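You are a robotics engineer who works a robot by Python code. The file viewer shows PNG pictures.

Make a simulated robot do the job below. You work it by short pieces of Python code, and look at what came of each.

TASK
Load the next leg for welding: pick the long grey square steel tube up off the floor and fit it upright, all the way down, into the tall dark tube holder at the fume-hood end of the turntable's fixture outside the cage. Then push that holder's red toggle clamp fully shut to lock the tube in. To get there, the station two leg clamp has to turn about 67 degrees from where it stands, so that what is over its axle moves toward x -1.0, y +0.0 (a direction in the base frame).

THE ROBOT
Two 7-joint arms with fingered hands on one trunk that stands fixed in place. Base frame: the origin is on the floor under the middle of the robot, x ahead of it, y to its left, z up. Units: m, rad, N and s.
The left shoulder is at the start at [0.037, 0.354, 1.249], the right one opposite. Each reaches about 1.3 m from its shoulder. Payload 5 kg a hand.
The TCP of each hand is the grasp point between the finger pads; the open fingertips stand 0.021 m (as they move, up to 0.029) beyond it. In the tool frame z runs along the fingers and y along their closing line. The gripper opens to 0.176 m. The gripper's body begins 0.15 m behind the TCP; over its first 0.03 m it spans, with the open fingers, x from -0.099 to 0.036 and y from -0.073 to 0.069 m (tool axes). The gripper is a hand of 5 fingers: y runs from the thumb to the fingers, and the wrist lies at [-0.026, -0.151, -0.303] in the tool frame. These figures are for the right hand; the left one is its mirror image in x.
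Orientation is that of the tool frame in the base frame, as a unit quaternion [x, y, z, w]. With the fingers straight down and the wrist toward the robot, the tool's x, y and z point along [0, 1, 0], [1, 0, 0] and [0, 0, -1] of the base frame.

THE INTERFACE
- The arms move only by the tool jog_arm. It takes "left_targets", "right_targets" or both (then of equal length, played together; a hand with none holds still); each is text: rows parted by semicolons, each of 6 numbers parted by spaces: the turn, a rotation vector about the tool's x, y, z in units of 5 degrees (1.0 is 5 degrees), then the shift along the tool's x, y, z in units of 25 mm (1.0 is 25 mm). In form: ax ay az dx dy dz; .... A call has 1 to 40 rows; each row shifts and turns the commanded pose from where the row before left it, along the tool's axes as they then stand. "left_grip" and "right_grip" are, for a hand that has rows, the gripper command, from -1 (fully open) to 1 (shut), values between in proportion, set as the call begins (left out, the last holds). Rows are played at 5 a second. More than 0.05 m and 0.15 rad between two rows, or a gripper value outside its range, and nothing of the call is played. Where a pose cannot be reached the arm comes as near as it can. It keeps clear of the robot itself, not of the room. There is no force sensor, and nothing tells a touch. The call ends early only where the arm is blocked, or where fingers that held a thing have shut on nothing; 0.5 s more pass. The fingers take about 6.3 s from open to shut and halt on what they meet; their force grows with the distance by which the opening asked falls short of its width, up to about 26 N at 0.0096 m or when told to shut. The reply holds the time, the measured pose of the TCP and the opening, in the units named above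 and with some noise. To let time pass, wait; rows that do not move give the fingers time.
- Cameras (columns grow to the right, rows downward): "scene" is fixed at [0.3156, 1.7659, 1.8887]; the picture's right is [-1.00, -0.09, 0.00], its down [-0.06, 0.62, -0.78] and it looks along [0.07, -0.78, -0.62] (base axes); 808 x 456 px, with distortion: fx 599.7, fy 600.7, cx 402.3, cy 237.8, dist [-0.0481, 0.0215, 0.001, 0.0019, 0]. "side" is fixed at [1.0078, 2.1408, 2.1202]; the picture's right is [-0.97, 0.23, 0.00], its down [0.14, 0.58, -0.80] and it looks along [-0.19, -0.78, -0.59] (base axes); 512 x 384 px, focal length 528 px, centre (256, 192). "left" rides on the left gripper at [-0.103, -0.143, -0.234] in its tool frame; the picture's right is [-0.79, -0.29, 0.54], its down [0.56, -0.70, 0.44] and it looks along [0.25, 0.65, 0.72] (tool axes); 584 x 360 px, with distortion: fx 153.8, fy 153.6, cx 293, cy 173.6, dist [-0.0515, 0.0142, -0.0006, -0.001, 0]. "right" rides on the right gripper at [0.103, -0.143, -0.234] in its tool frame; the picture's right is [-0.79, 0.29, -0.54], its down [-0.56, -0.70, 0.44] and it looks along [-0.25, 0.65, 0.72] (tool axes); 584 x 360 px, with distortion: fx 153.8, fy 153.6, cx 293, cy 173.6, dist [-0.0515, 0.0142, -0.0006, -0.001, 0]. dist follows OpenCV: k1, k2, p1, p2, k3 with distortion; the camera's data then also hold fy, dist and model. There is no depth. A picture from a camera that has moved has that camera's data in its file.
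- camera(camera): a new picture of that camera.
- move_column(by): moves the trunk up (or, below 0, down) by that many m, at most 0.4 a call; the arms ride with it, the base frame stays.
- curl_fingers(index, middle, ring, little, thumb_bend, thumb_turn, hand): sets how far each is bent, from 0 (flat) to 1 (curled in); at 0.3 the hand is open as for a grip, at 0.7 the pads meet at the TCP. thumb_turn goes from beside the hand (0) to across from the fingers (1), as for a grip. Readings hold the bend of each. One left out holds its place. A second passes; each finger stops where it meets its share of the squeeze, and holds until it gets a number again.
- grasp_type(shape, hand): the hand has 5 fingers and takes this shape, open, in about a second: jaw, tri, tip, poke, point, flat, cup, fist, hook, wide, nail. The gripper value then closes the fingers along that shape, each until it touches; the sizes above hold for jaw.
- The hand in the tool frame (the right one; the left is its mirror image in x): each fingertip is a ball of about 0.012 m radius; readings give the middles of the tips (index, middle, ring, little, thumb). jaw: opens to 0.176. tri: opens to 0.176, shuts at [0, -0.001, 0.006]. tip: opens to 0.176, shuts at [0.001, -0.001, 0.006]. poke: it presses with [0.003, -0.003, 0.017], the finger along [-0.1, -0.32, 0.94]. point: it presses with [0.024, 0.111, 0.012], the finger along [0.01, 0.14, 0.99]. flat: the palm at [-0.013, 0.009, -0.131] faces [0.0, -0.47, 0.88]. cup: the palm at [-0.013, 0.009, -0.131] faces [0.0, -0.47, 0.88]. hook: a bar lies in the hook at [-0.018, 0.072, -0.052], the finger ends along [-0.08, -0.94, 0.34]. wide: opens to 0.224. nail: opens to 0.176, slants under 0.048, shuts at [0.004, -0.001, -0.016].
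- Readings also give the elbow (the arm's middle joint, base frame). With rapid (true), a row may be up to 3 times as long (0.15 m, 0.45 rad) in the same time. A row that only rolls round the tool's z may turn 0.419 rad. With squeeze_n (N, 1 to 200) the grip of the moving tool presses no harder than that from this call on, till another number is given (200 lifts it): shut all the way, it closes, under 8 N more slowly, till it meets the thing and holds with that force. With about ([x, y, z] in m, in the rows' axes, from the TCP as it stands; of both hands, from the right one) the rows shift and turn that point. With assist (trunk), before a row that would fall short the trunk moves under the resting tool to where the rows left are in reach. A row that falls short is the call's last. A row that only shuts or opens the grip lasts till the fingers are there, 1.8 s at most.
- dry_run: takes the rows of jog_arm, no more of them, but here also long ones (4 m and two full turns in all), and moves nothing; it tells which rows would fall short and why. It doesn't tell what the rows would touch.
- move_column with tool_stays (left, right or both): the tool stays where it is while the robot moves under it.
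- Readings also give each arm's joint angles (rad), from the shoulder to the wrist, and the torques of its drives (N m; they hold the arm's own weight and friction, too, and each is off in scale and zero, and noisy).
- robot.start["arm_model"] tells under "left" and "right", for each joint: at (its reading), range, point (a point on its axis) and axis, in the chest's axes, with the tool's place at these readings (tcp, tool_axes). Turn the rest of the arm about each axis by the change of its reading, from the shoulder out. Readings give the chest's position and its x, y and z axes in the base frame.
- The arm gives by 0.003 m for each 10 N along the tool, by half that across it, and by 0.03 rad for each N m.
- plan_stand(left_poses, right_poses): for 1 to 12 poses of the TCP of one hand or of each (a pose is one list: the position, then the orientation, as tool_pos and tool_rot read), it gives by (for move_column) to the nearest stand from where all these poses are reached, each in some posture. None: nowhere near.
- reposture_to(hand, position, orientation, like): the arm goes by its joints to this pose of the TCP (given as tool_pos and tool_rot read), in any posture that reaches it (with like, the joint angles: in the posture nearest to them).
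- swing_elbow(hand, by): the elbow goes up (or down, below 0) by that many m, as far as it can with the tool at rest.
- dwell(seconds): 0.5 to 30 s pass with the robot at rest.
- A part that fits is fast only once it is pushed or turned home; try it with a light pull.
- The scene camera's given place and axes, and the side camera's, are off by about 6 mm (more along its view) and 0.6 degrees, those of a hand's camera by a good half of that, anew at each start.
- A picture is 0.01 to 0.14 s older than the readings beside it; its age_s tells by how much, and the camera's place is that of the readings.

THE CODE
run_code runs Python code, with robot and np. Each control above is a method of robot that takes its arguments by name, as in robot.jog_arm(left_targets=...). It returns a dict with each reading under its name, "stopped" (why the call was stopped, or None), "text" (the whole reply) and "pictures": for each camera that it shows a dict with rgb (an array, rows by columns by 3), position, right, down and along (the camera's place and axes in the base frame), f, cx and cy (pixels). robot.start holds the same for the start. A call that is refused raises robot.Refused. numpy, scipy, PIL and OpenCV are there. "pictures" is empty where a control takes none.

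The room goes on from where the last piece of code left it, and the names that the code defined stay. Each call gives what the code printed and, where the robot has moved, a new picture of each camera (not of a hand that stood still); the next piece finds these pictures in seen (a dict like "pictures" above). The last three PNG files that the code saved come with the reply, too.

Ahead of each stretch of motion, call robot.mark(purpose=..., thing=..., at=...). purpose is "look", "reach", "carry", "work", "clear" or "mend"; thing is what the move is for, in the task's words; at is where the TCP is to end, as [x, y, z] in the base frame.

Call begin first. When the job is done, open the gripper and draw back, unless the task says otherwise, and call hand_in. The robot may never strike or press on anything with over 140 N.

Request:
begin()

```text
The code runs in /workdir/runs/start0.
t: 0.0
left_tool_pos: [0.5442, 0.6456, 1.1217]
left_tool_rot: [0.706, 0.708, 0.0, -0.001]
left_grip_width: 0.1757
left_shape: jaw
left_bend: [0.3, 0.3, 0.3, 0.3, 0.3, 0.97]
left_fingertips: [[-0.0113, 0.1005, 0.0061], [0.0183, 0.0996, 0.0075], [0.0475, 0.1013, 0.0], [0.0754, 0.0981, -0.0324], [0.0003, -0.1015, 0.0033]]
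left_joint angles: [0.106, 1.267, 0.637, 2.213, 1.368, -1.716, 0.45]
left_joint torques: [29.35, 43.32, 24.95, -1.78, -2.6, 5.17, 0.01]
left_elbow: [0.071, 0.839, 1.1212]
right_tool_pos: [0.5608, 0.0301, 1.0518]
right_tool_rot: [0.707, 0.707, 0.0, 0.0]
right_grip_width: 0.1754
right_shape: jaw
right_bend: [0.3, 0.3, 0.3, 0.3, 0.3, 0.97]
right_fingertips: [[0.0113, 0.0996, 0.0056], [-0.0192, 0.0992, 0.0066], [-0.0478, 0.1008, -0.0003], [-0.0752, 0.0982, -0.0322], [0.0001, -0.1006, 0.0042]]
right_joint angles: [1.707, 0.227, -1.375, 2.168, -2.04, 1.915, -1.342]
right_joint torques: [55.4, 0.81, 36.74, -5.92, -5.79, 0.41, 0.2]
right_elbow: [0.526, -0.4301, 1.2924]
trunk travel left (down, up): [-0.408, 0.393]
chest position: [0.0336, -0.0003, 1.249]
chest axes: [[0.9968, -0.0004, -0.0804], [0.0004, 1.0, -0.0002], [0.0804, 0.0001, 0.9968]]
at 0 s; pictures: scene, right, left, side
```

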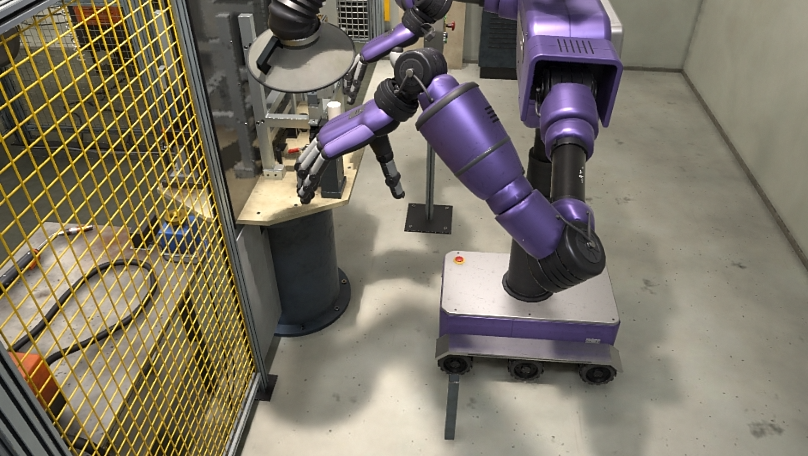

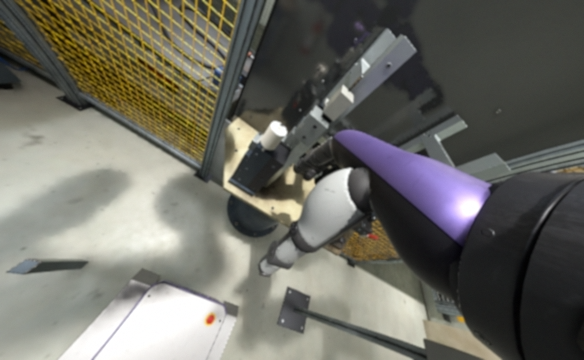

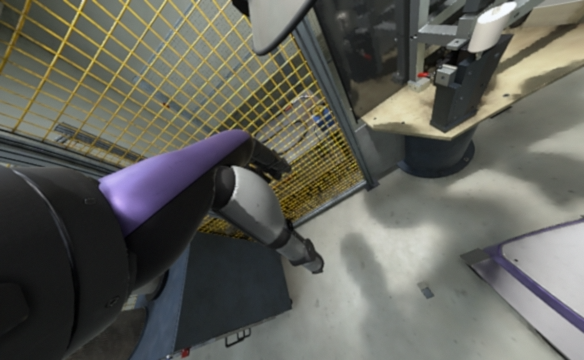

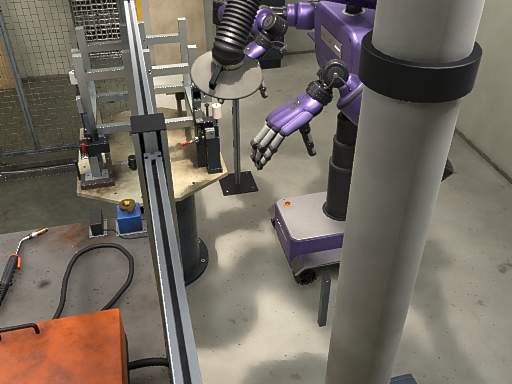

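```python
import numpy as np, cv2
from PIL import Image
S=robot.start
print(S.keys())
for k,p in S['pictures'].items():
    print(k,{a:(b if a!='rgb' else b.shape) for a,b in p.items()})
print(S['arm_model'])
def crop(p,box,s,name):
    x0,y0,x1,y1=box
    im=Image.fromarray(p['rgb'] if isinstance(p,dict) else p).crop(box).resize((int((x1-x0)*s),int((y1-y0)*s)),Image.BICUBIC)
    im.save(name)
P0=S['pictures']
crop(P0['scene'],(220,0,420,240),5,'a.png')
crop(P0['side'],(150,40,290,210),7,'b.png')
crop(P0['left'],(380,0,560,170),6,'c.png')
```

```text
dict_keys(['stopped', 'text', 't', 'left_tool_pos', 'left_tool_rot', 'left_grip_width', 'left_shape', 'left_bend', 'left_fingertips', 'left_joint angles', 'left_joint torques', 'left_elbow', 'right_tool_pos', 'right_tool_rot', 'right_grip_width', 'right_shape', 'right_bend', 'right_fingertips', 'right_joint angles', 'right_joint torques', 'right_elbow', 'trunk travel left (down, up)', 'chest position', 'chest axes', 'pictures', 'arm_model'])
scene {'position': array([0.3156, 1.7659, 1.8887]), 'right': array([-0.9959, -0.0908,  0.    ]), 'down': array([-0.0566,  0.6204, -0.7823]), 'along': array([ 0.071 , -0.779 , -0.6229]), 'f': 599.7, 'cx': 402.3, 'cy': 237.8, 'fy': 600.7, 'dist': array([-0.0481,  0.0215,  0.001 ,  0.0019,  0.    ]), 'model': 'radial', 'age_s': 0.058, 'rgb': (456, 808, 3)}
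right {'position': array([0.4175, 0.1346, 1.285 ]), 'right': array([ 0.2872, -0.79  ,  0.5417]), 'down': array([-0.7017, -0.5585, -0.4424]), 'along': array([ 0.652 , -0.2531, -0.7148]), 'f': 153.8, 'cx': 293.0, 'cy': 173.6, 'fy': 153.6, 'dist': array([-0.0515,  0.0142, -0.0006, -0.001 ,  0.    ]), 'model': 'radial', 'age_s': 0.034, 'rgb': (360, 584, 3)}
left {'position': array([0.4032, 0.5422, 1.3551]), 'right': array([-0.2856, -0.7913, -0.5407]), 'down': array([-0.7053,  0.5555, -0.4405]), 'along': array([ 0.6489,  0.2556, -0.7167]), 'f': 153.8, 'cx': 293.0, 'cy': 173.6, 'fy': 153.6, 'dist': array([-0.0515,  0.0142, -0.0006, -0.001 ,  0.    ]), 'model': 'radial', 'age_s': 0.025, 'rgb': (360, 584, 3)}
side {'position': array([1.0078, 2.1408, 2.1202]), 'right': array([-0.9727,  0.2322,  0.    ]), 'down': array([ 0.1378,  0.5774, -0.8048]), 'along': array([-0.1868, -0.7828, -0.5936]), 'f': 527.5, 'cx': 256.0, 'cy': 192.0, 'age_s': 0.086, 'rgb': (384, 512, 3)}
{'left': {'at': [0.10664, 1.26659, 0.63722, 2.21343, 1.36747, -1.71618, 0.45012], 'range': [[-1.15192, 2.96706], [-0.40143, 2.56563], [-2.56563, 2.56563], [0.03491, 2.51327], [-2.86234, 2.86234], [-2.00713, 2.00713], [-3.00197, 3.00197]], 'point': [[0.0022, 0.2682, -0.0005], [0.0022, 0.3539, -0.0005], [0.0076, 0.4968, -0.045], [0.047, 0.8368, -0.1245], [0.1471, 0.8055, -0.0145], [0.3233, 0.671, 0.2069], [0.3603, 0.6711, 0.1663]], 'axis': [[0.0, -1.0, -0.0002], [0.9927, 0.0, 0.1205], [-0.0361, -0.9541, 0.2972], [0.683, -0.2406, -0.6896], [-0.5624, 0.4293, -0.7067], [-0.3186, -0.9012, -0.2939], [-0.6736, -0.0029, 0.7391]], 'slides': [False, False, False, False, False, False, False], 'tcp': [0.5016, 0.6456, -0.0804], 'tool_axes': [[-0.0034, 1.0, 0.0009], [0.9956, 0.0033, 0.0931], [0.0931, 0.0012, -0.9957]]}, 'right': {'at':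 [1.70711, 0.22689, -1.37462, 2.1677, -2.04116, 1.91498, -1.34181], 'range': [[-1.15192, 2.96706], [-0.40143, 2.56563], [-2.56563, 2.56563], [0.03491, 2.51327], [-2.86234, 2.86234], [-2.00713, 2.00713], [-3.00197, 3.00197]], 'point': [[0.0022, -0.2686, -0.0006], [0.0022, -0.3543, -0.0006], [0.1465, -0.388, 0.0213], [0.49, -0.4315, 0.0807], [0.4664, -0.2834, 0.1053], [0.3457, 0.0039, 0.1381], [0.3828, 0.0039, 0.0975]], 'axis': [[0.0, -1.0, -0.0002], [0.1501, 0.0002, -0.9887], [0.9633, -0.225, 0.1462], [-0.1906, -0.1901, 0.9631], [-0.3853, 0.9168, 0.1047], [-0.7185, -0.2269, -0.6575], [0.6751, 0.0, -0.7378]], 'slides': [False, False, False, False, False, False, False], 'tcp': [0.5245, 0.0301, -0.1489], 'tool_axes': [[0.0001, 1.0, 0.0001], [0.9955, -0.0002, 0.0951], [0.0951, 0.0001, -0.9955]]}}
at 0 s; pictures: a.png, b.png, c.png
```

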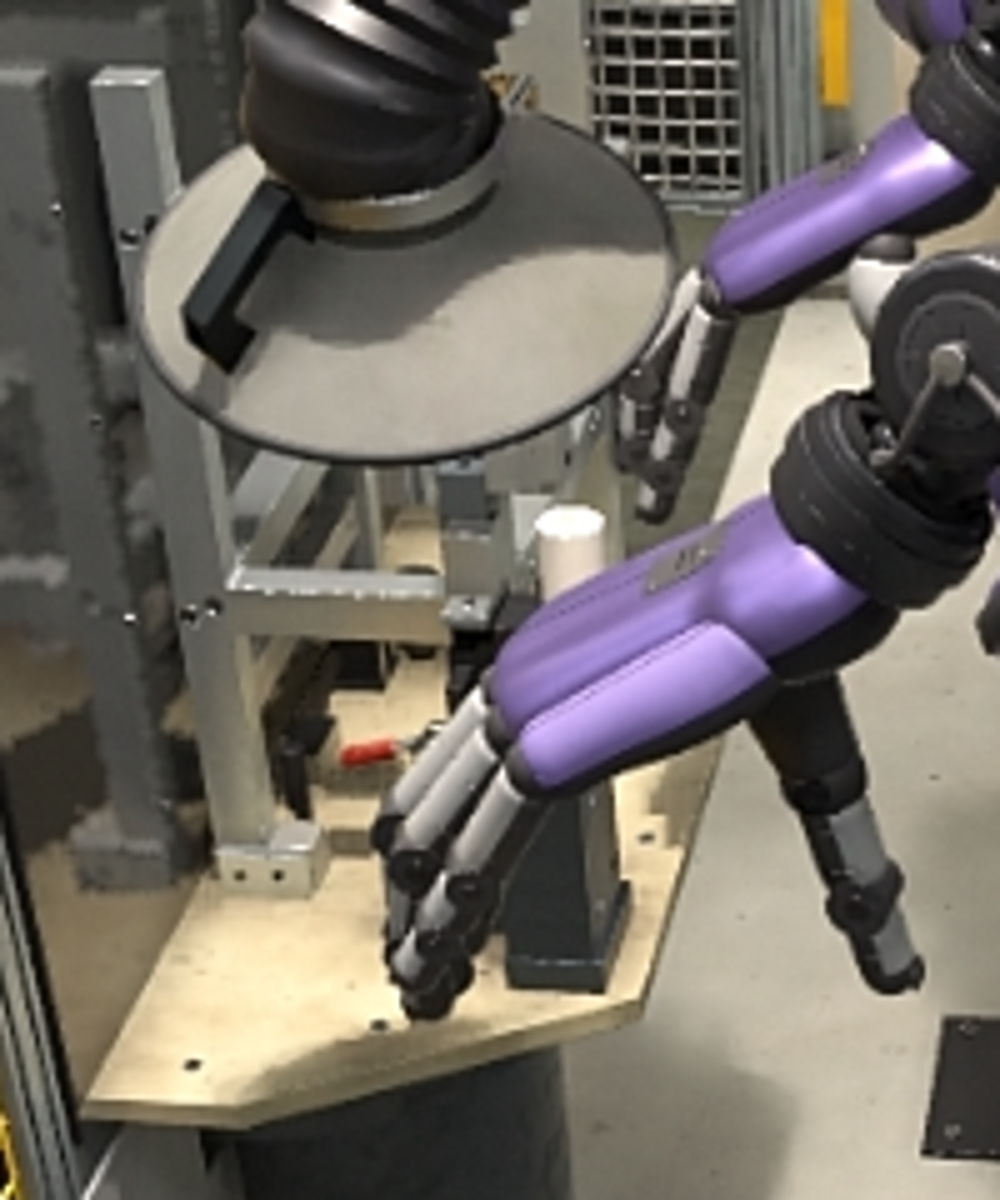

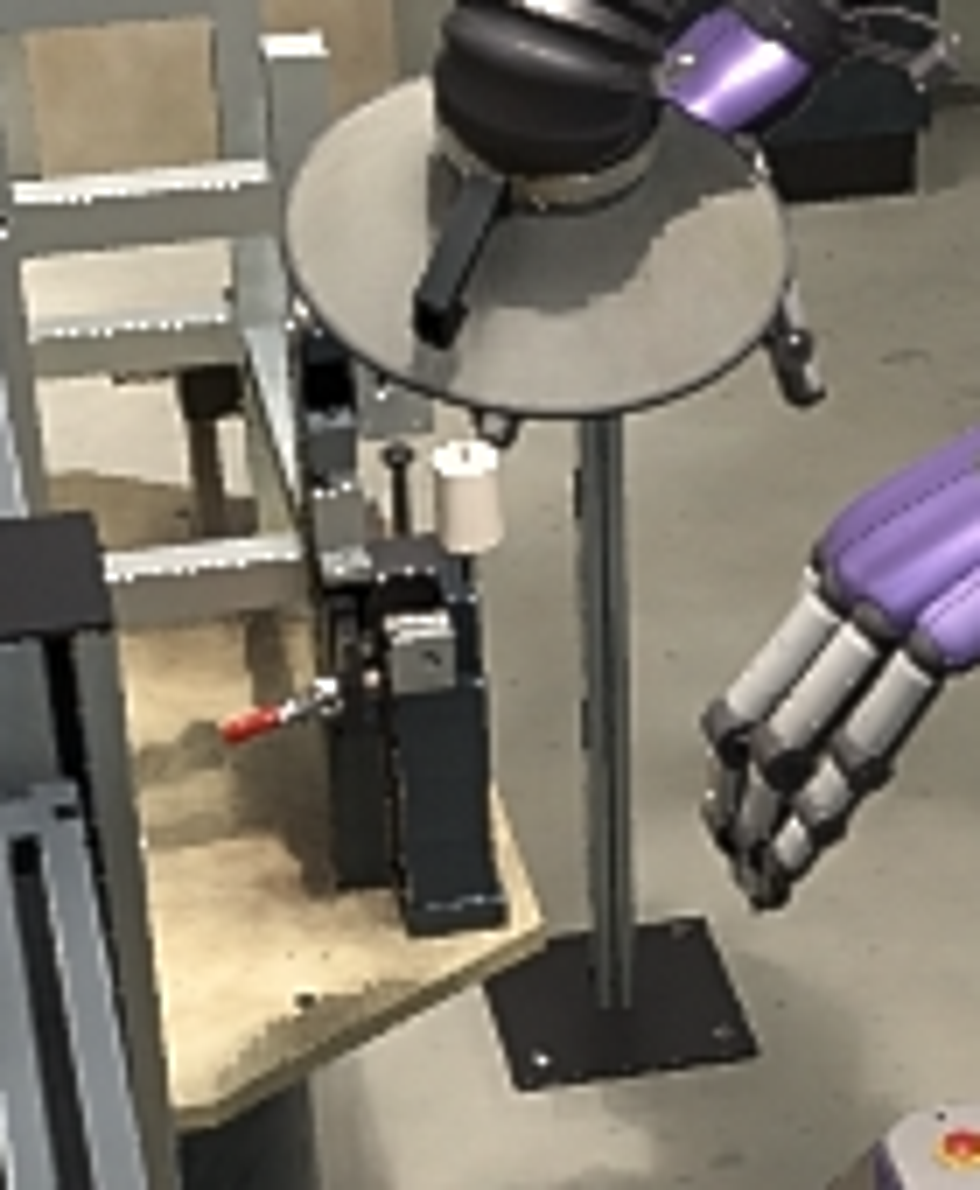

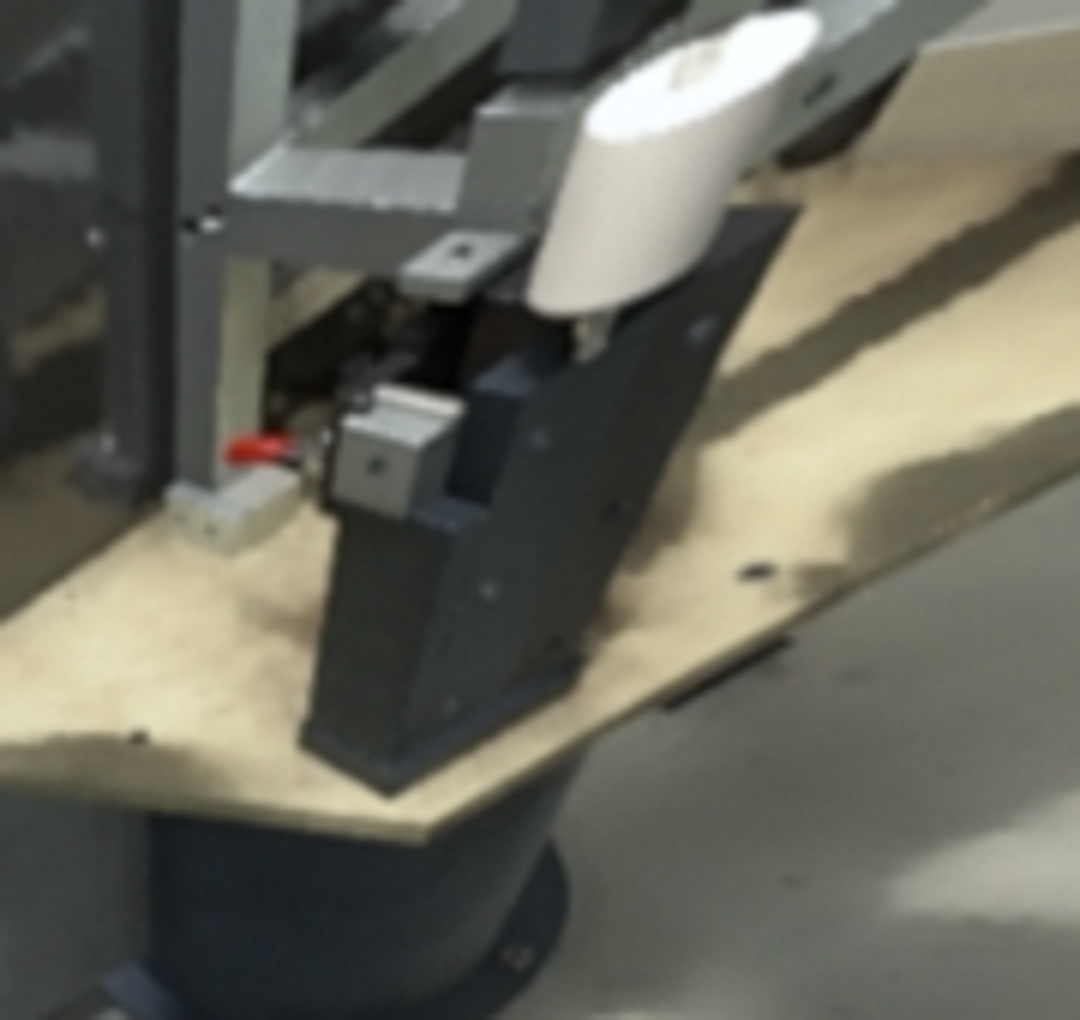

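```python
crop(P0['right'],(200,20,430,250),5,'a.png')
crop(P0['scene'],(410,340,510,456),9,'b.png')
crop(P0['side'],(285,250,365,340),11,'c.png')
```

```text
at 0 s; pictures: a.png, b.png, c.png
```

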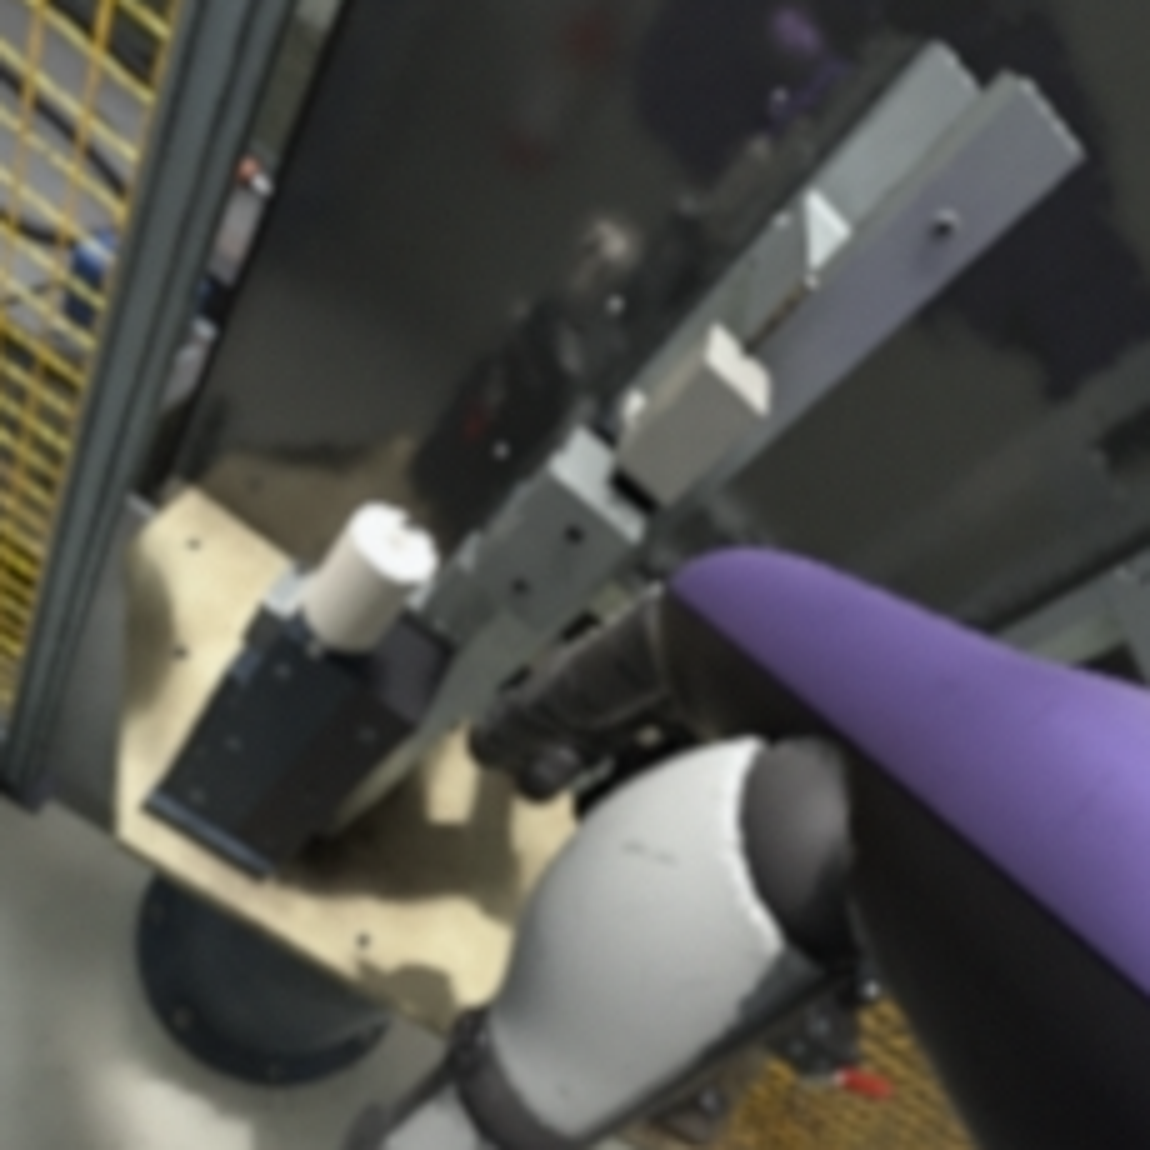

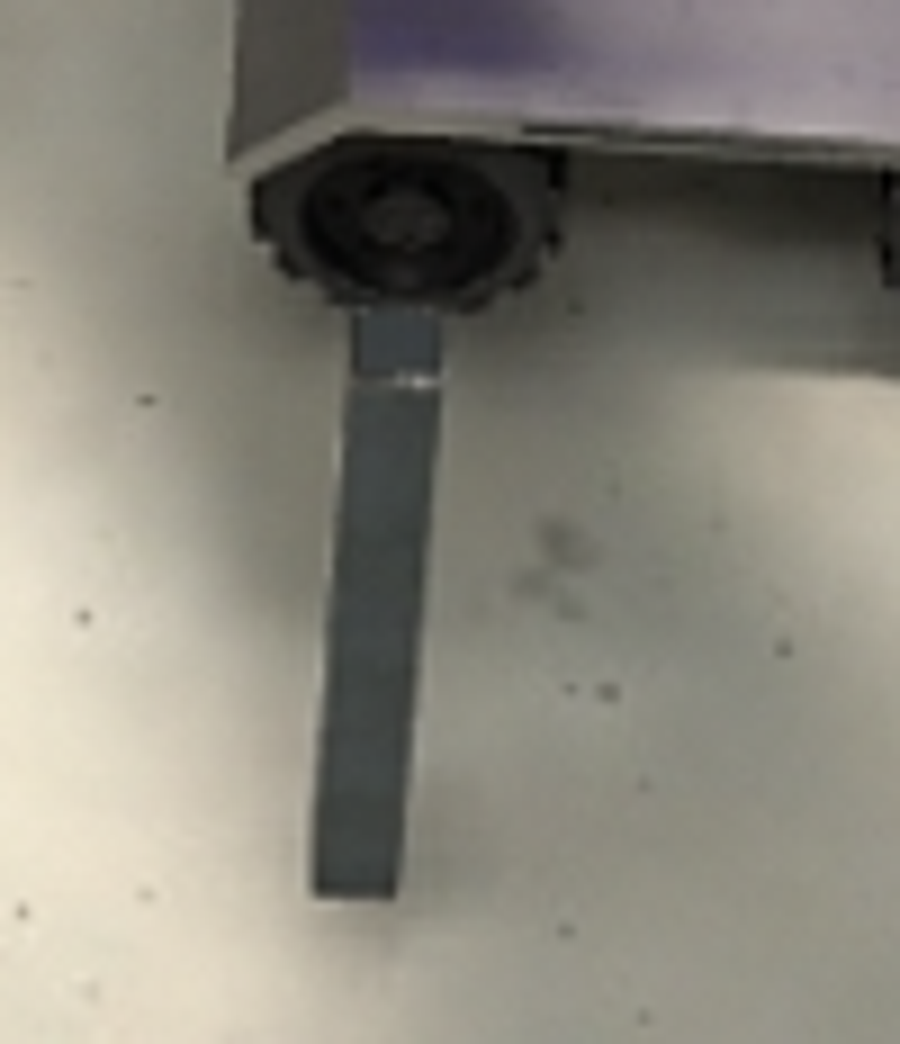

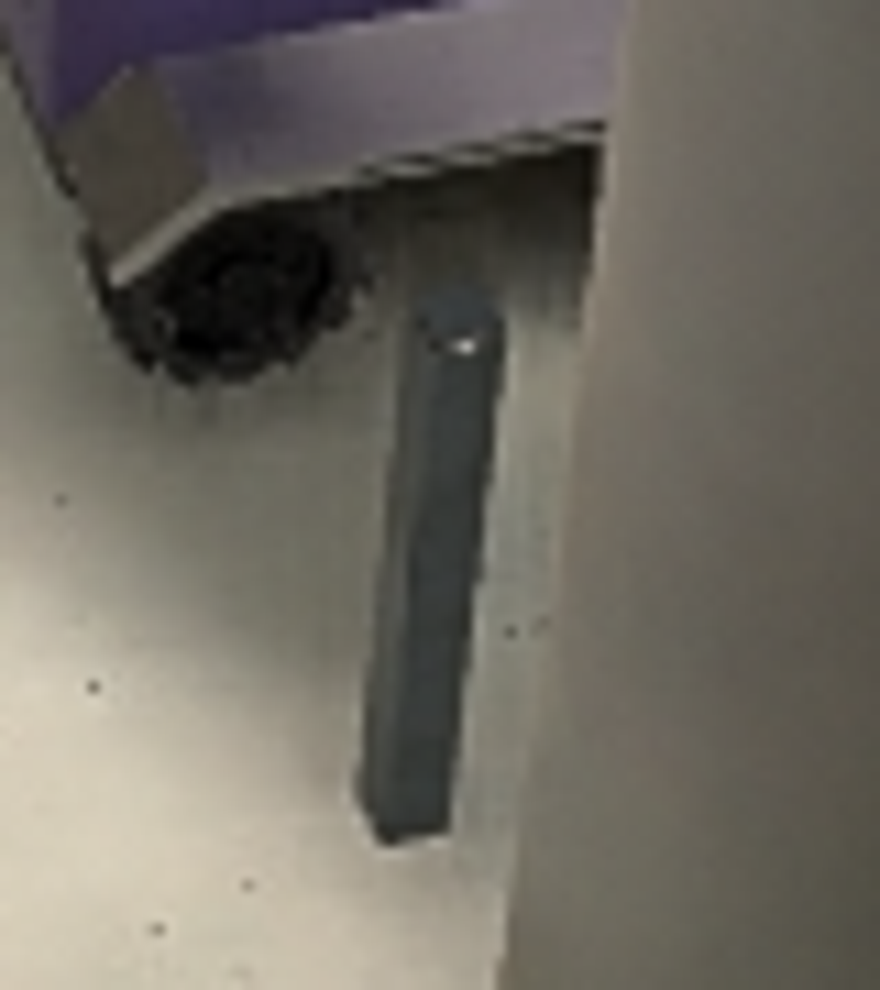

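```python
from scipy.spatial.transform import Rotation as R
def K(p): return np.array([[p['f'],0,p['cx']],[0,p.get('fy',p['f']),p['cy']],[0,0,1.]])
def ray(p,u,v):
    d=p.get('dist',np.zeros(5))
    crit=(cv2.TERM_CRITERIA_COUNT|cv2.TERM_CRITERIA_EPS,200,1e-10)
    x,y=cv2.undistortPointsIter(np.array([[[u,v]]],float),K(p),np.array(d,float),None,None,crit)[0,0]
    r=x*p['right']+y*p['down']+p['along']
    return np.array(p['position'],float),r/np.linalg.norm(r)
def proj(p,X):
    X=np.atleast_2d(np.array(X,float))-p['position']
    c=np.stack([X@p['right'],X@p['down'],X@p['along']],1)
    uv,_=cv2.projectPoints(c,np.zeros(3),np.zeros(3),K(p),np.array(p.get('dist',np.zeros(5)),float))
    return uv[:,0]
def tri(obs):
    A=np.zeros((3,3));b=np.zeros(3)
    for p,u,v in obs:
        o,d=ray(p,u,v);M=np.eye(3)-np.outer(d,d);A+=M;b+=M@o
    X=np.linalg.solve(A,b)
    return X.round(4),[ (proj(p,X)[0]-[u,v]).round(1) for p,u,v in obs]
def onz(p,u,v,z):
    o,d=ray(p,u,v);return (o+d*(z-o[2])/d[2]).round(4)
sc,sd,L0,R0=P0['scene'],P0['side'],P0['left'],P0['right']
print('bottom scene',onz(sc,410+313/9-.5,340+897/9-.5,0),onz(sc,410+397/9-.5,340+899/9-.5,0))
print('bottom side',onz(sd,285+380/11-.5,250+848/11-.5,0),onz(sd,285+450/11-.5,250+832/11-.5,0),onz(sd,285+358/11-.5,250+795/11-.5,0))
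print(tri([(sc,410+396/9-.5,340+345/9-.5),(sd,285+460/11-.5,250+318/11-.5)]))
crop(L0,(400,265,450,315),16,'a.png')
crop(R0,(0,240,100,290),10,'b.png')
# white knob top
print('white',tri([(sc,220+570/5-.5,523/5-.5),(sd,150+466/7-.5,40+460/7-.5),(L0,380+700/6-.5,70/6-.5),(R0,200+395/5-.5,20+543/5-.5)]))
print('red tip',tri([(sc,220+343/5-.5,757/5-.5),(sd,150+225/7-.5,40+735/7-.5),(L0,380+228/6-.5,452/6-.5)]))
print('red root',tri([(sc,220+395/5-.5,748/5-.5),(sd,150+280/7-.5,40+715/7-.5),(L0,380+290/6-.5,447/6-.5)]))
print('base corner -x+y',tri([(sc,220+603/5-.5,993/5-.5),(sd,150+506/7-.5,40+925/7-.5),(L0,380+388/6-.5,797/6-.5),(R0,200+143/5-.5,20+805/5-.5)]))
print('base corner +x+y',tri([(sc,220+508/5-.5,987/5-.5),(sd,150+410/7-.5,40+937/7-.5),(L0,380+300/6-.5,745/6-.5)]))
print('table corner',tri([(sc,220+642/5-.5,1000/5-.5),(sd,150+545/7-.5,40+922/7-.5),(L0,380+428/6-.5,826/6-.5),(R0,200+117/5-.5,20+832/5-.5)]))
```

```text
bottom scene [0.2776 0.5372 0.    ] [0.2444 0.5351 0.    ]
bottom side [0.2969 0.528  0.    ] [0.2627 0.5268 0.    ] [0.2968 0.4966 0.    ]
(array([0.2619, 0.478 , 0.2788]), [array([-0.2, -1.3]), array([0.3, 0.8])])
white (array([0.6907, 0.1293, 1.0788]), [array([-5.5,  0.2]), array([2.8, 0.8]), array([ 9.2, -5.4]), array([ 0.9, -0.1])])
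red tip (array([0.8512, 0.1305, 0.9075]), [array([-5.3,  0.6]), array([2.9, 0.6]), array([ 3.2, -2.3])])
red root (array([0.8167, 0.1255, 0.9147]), [array([-5.1,  0.2]), array([2.6, 0.6]), array([ 3.3, -1.7])])
base corner -x+y (array([0.6855, 0.1661, 0.761 ]), [array([-5.4, -0.2]), array([2.5, 0.5]), array([ 3.2, -0.8]), array([-0.4,  0.5])])
base corner +x+y (array([0.7479, 0.1645, 0.7599]), [array([-4.9,  0.1]), array([2.7, 0.6]), array([ 2.7, -1. ])])
table corner (array([0.659 , 0.1683, 0.7595]), [array([-5.4, -0.4]), array([2.7, 0.7]), array([ 3. , -0.8]), array([-0.2,  0.5])])
at 0 s; pictures: a.png, b.png
```

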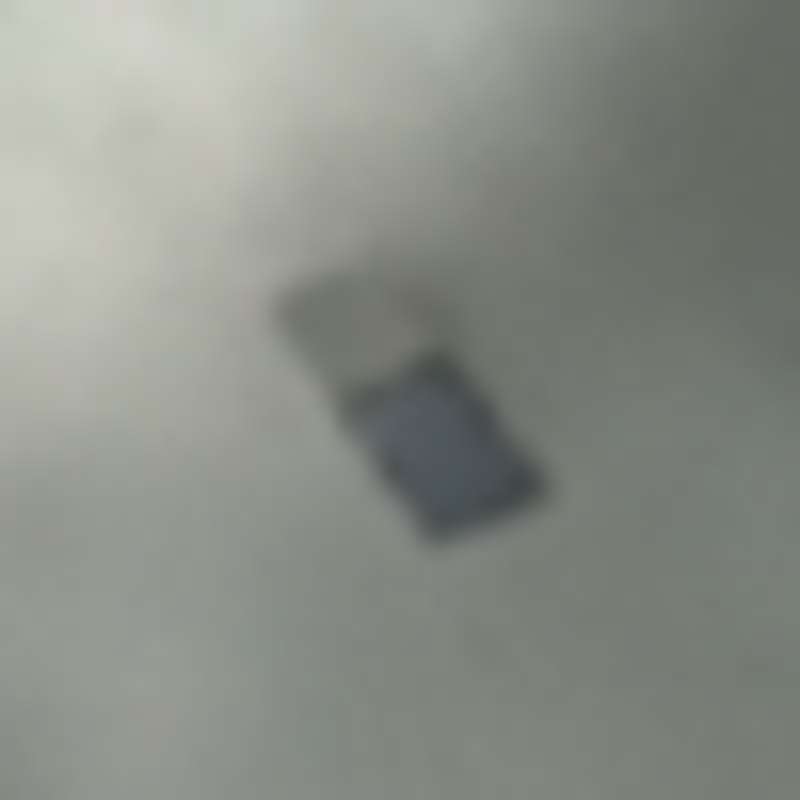

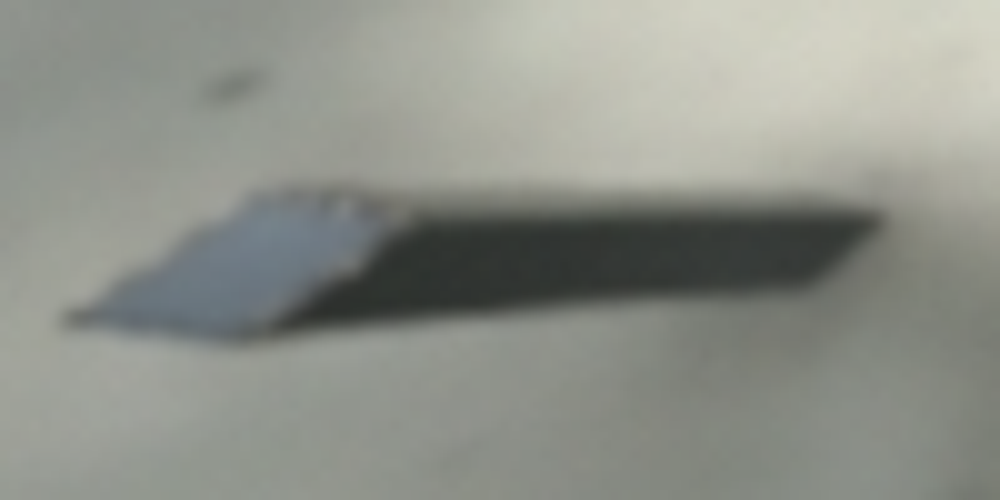

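```python
def avg(cam,n=8):
    ps=[robot.camera(camera=cam)['pictures'][cam] for i in range(n)]
    p=dict(ps[-1]); 
    p['rgbf']=np.mean([q['rgb'].astype(float) for q in ps],0)
    p['rgb']=p['rgbf'].round().astype(np.uint8)
    for k in ['position','right','down','along']: p[k]=np.mean([q[k] for q in ps],0)
    return p
A0={c:avg(c) for c in ['scene','side','left','right']}
def cropg(p,box,s,name,g=1.0,gain=1.0,pts=None,grid=10,lines=None):
    x0,y0,x1,y1=box
    a=(p['rgbf'] if 'rgbf' in p else p['rgb'].astype(float))[y0:y1,x0:x1]
    a=cv2.resize(a,None,fx=s,fy=s,interpolation=cv2.INTER_CUBIC)
    a=(np.clip(gain*np.clip(a,0,255)/255,0,1)**g*255).astype(np.uint8).copy()
    if grid:
        for x in range(-(-x0//grid)*grid,x1,grid):
            X=int((x-x0+.5)*s); cv2.line(a,(X,0),(X,8),(255,255,0),1); cv2.putText(a,str(x),(X-12,20),0,.4,(255,255,0),1)
        for y in range(-(-y0//grid)*grid,y1,grid):
            Y=int((y-y0+.5)*s); cv2.line(a,(0,Y),(8,Y),(255,255,0),1); cv2.putText(a,str(y),(10,Y+4),0,.4,(255,255,0),1)
    f=lambda u,v:(int(round((u-x0+.5)*s)),int(round((v-y0+.5)*s)))
    if pts is not None:
        for u,v in pts: cv2.circle(a,f(u,v),3,(0,255,0),1)
    if lines is not None:
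        for l in lines:
            for i in range(len(l)-1): cv2.line(a,f(*l[i]),f(*l[i+1]),(0,255,0),1,cv2.LINE_AA)
    Image.fromarray(a).save(name)
cropg(A0['side'],(175,85,235,180),12,'a.png',g=.6)
cropg(A0['left'],(410,0,530,140),8,'b.png',g=.6)
cropg(A0['right'],(220,100,330,205),10,'c.png',g=.6)
print(robot.camera(camera='side')['text'])
```

```text
taken
at 0 s; pictures: a.png, b.png, c.png
```

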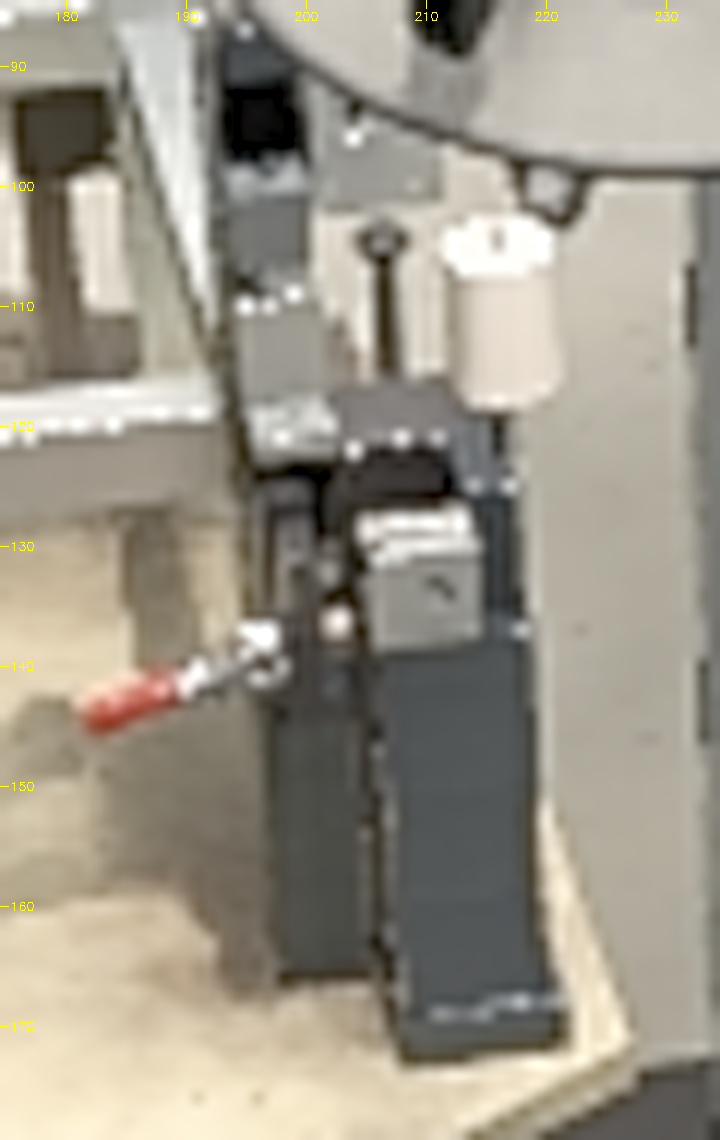

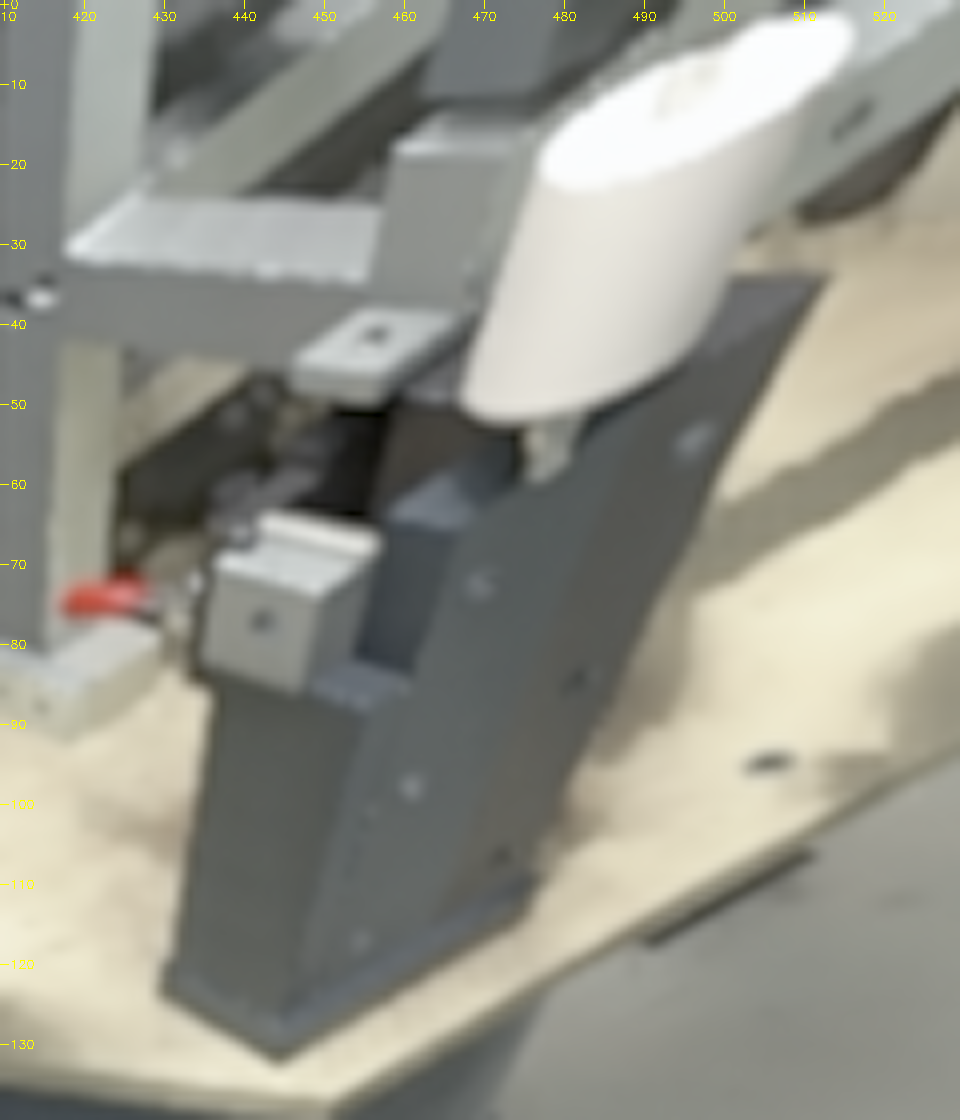

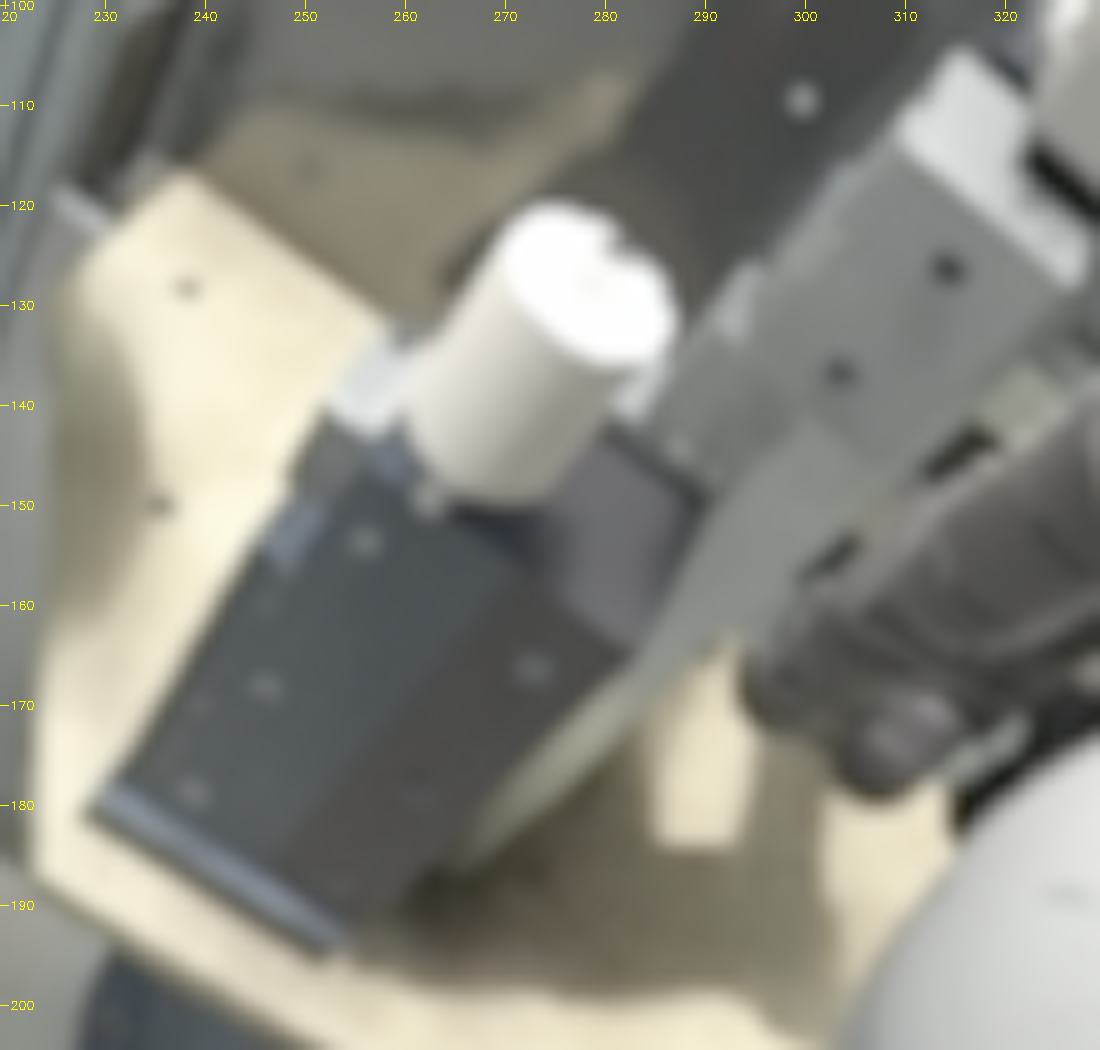

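```python
cropg(A0['side'],(55,10,165,200),6,'a.png',g=.7)
cropg(A0['scene'],(230,90,480,280),4,'b.png',g=.8)
cropg(A0['side'],(165,130,345,340),5,'c.png',g=.8)
```

```text
at 0 s; pictures: a.png, b.png, c.png
```

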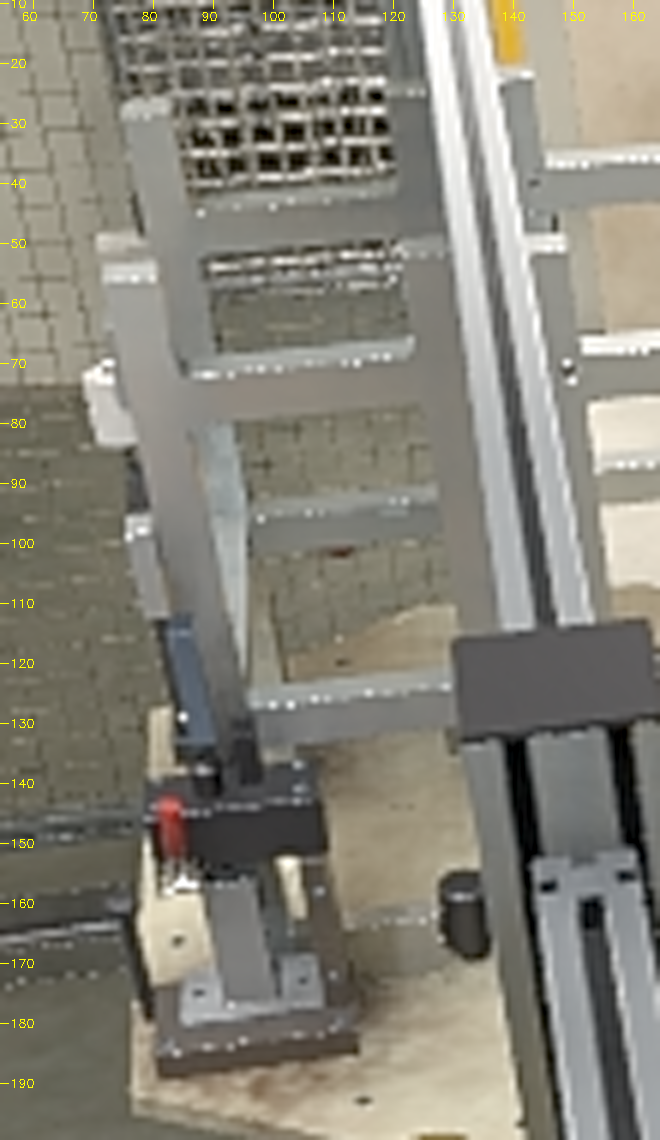

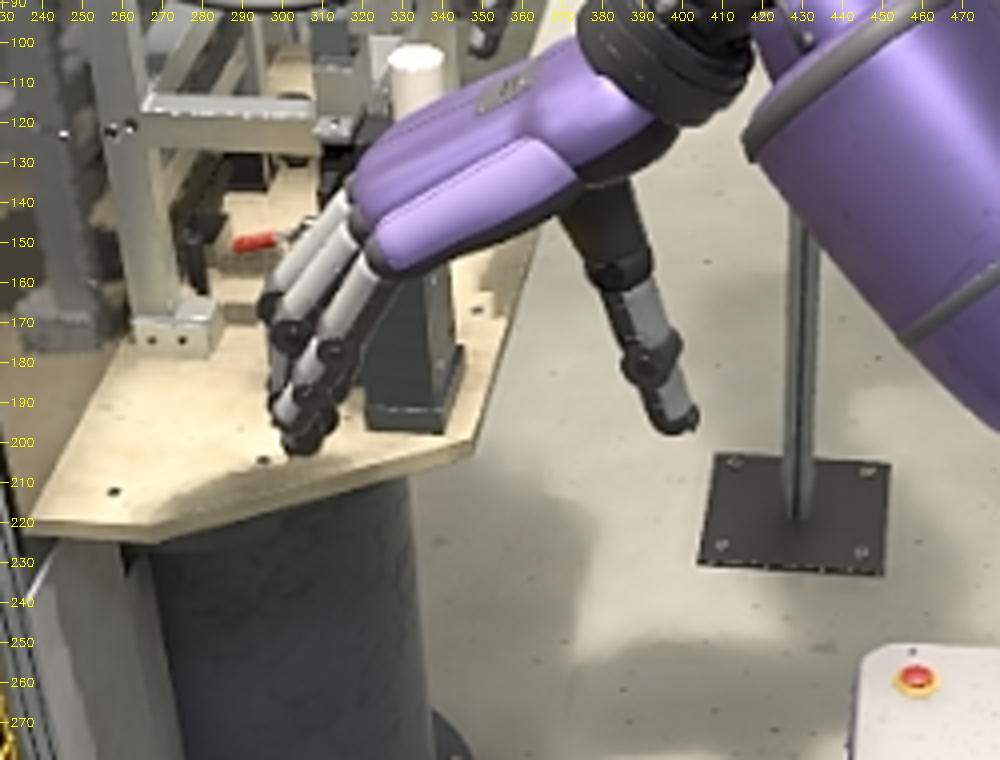

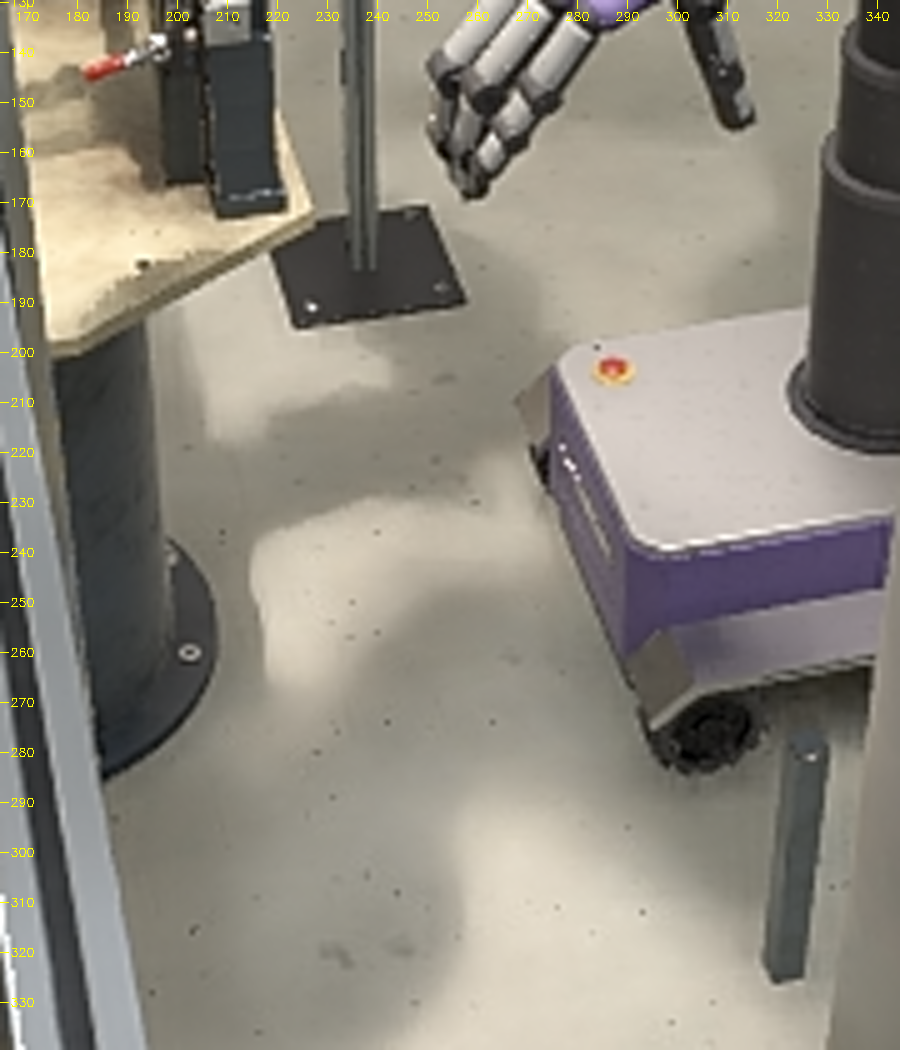

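```python
cropg(A0['right'],(120,190,330,350),5,'a.png',g=.8)
cropg(A0['left'],(340,70,540,310),5,'b.png',g=.8)
cropg(A0['scene'],(435,365,470,445),14,'c.png',g=.8,grid=5)
```

```text
at 0 s; pictures: a.png, b.png, c.png
```

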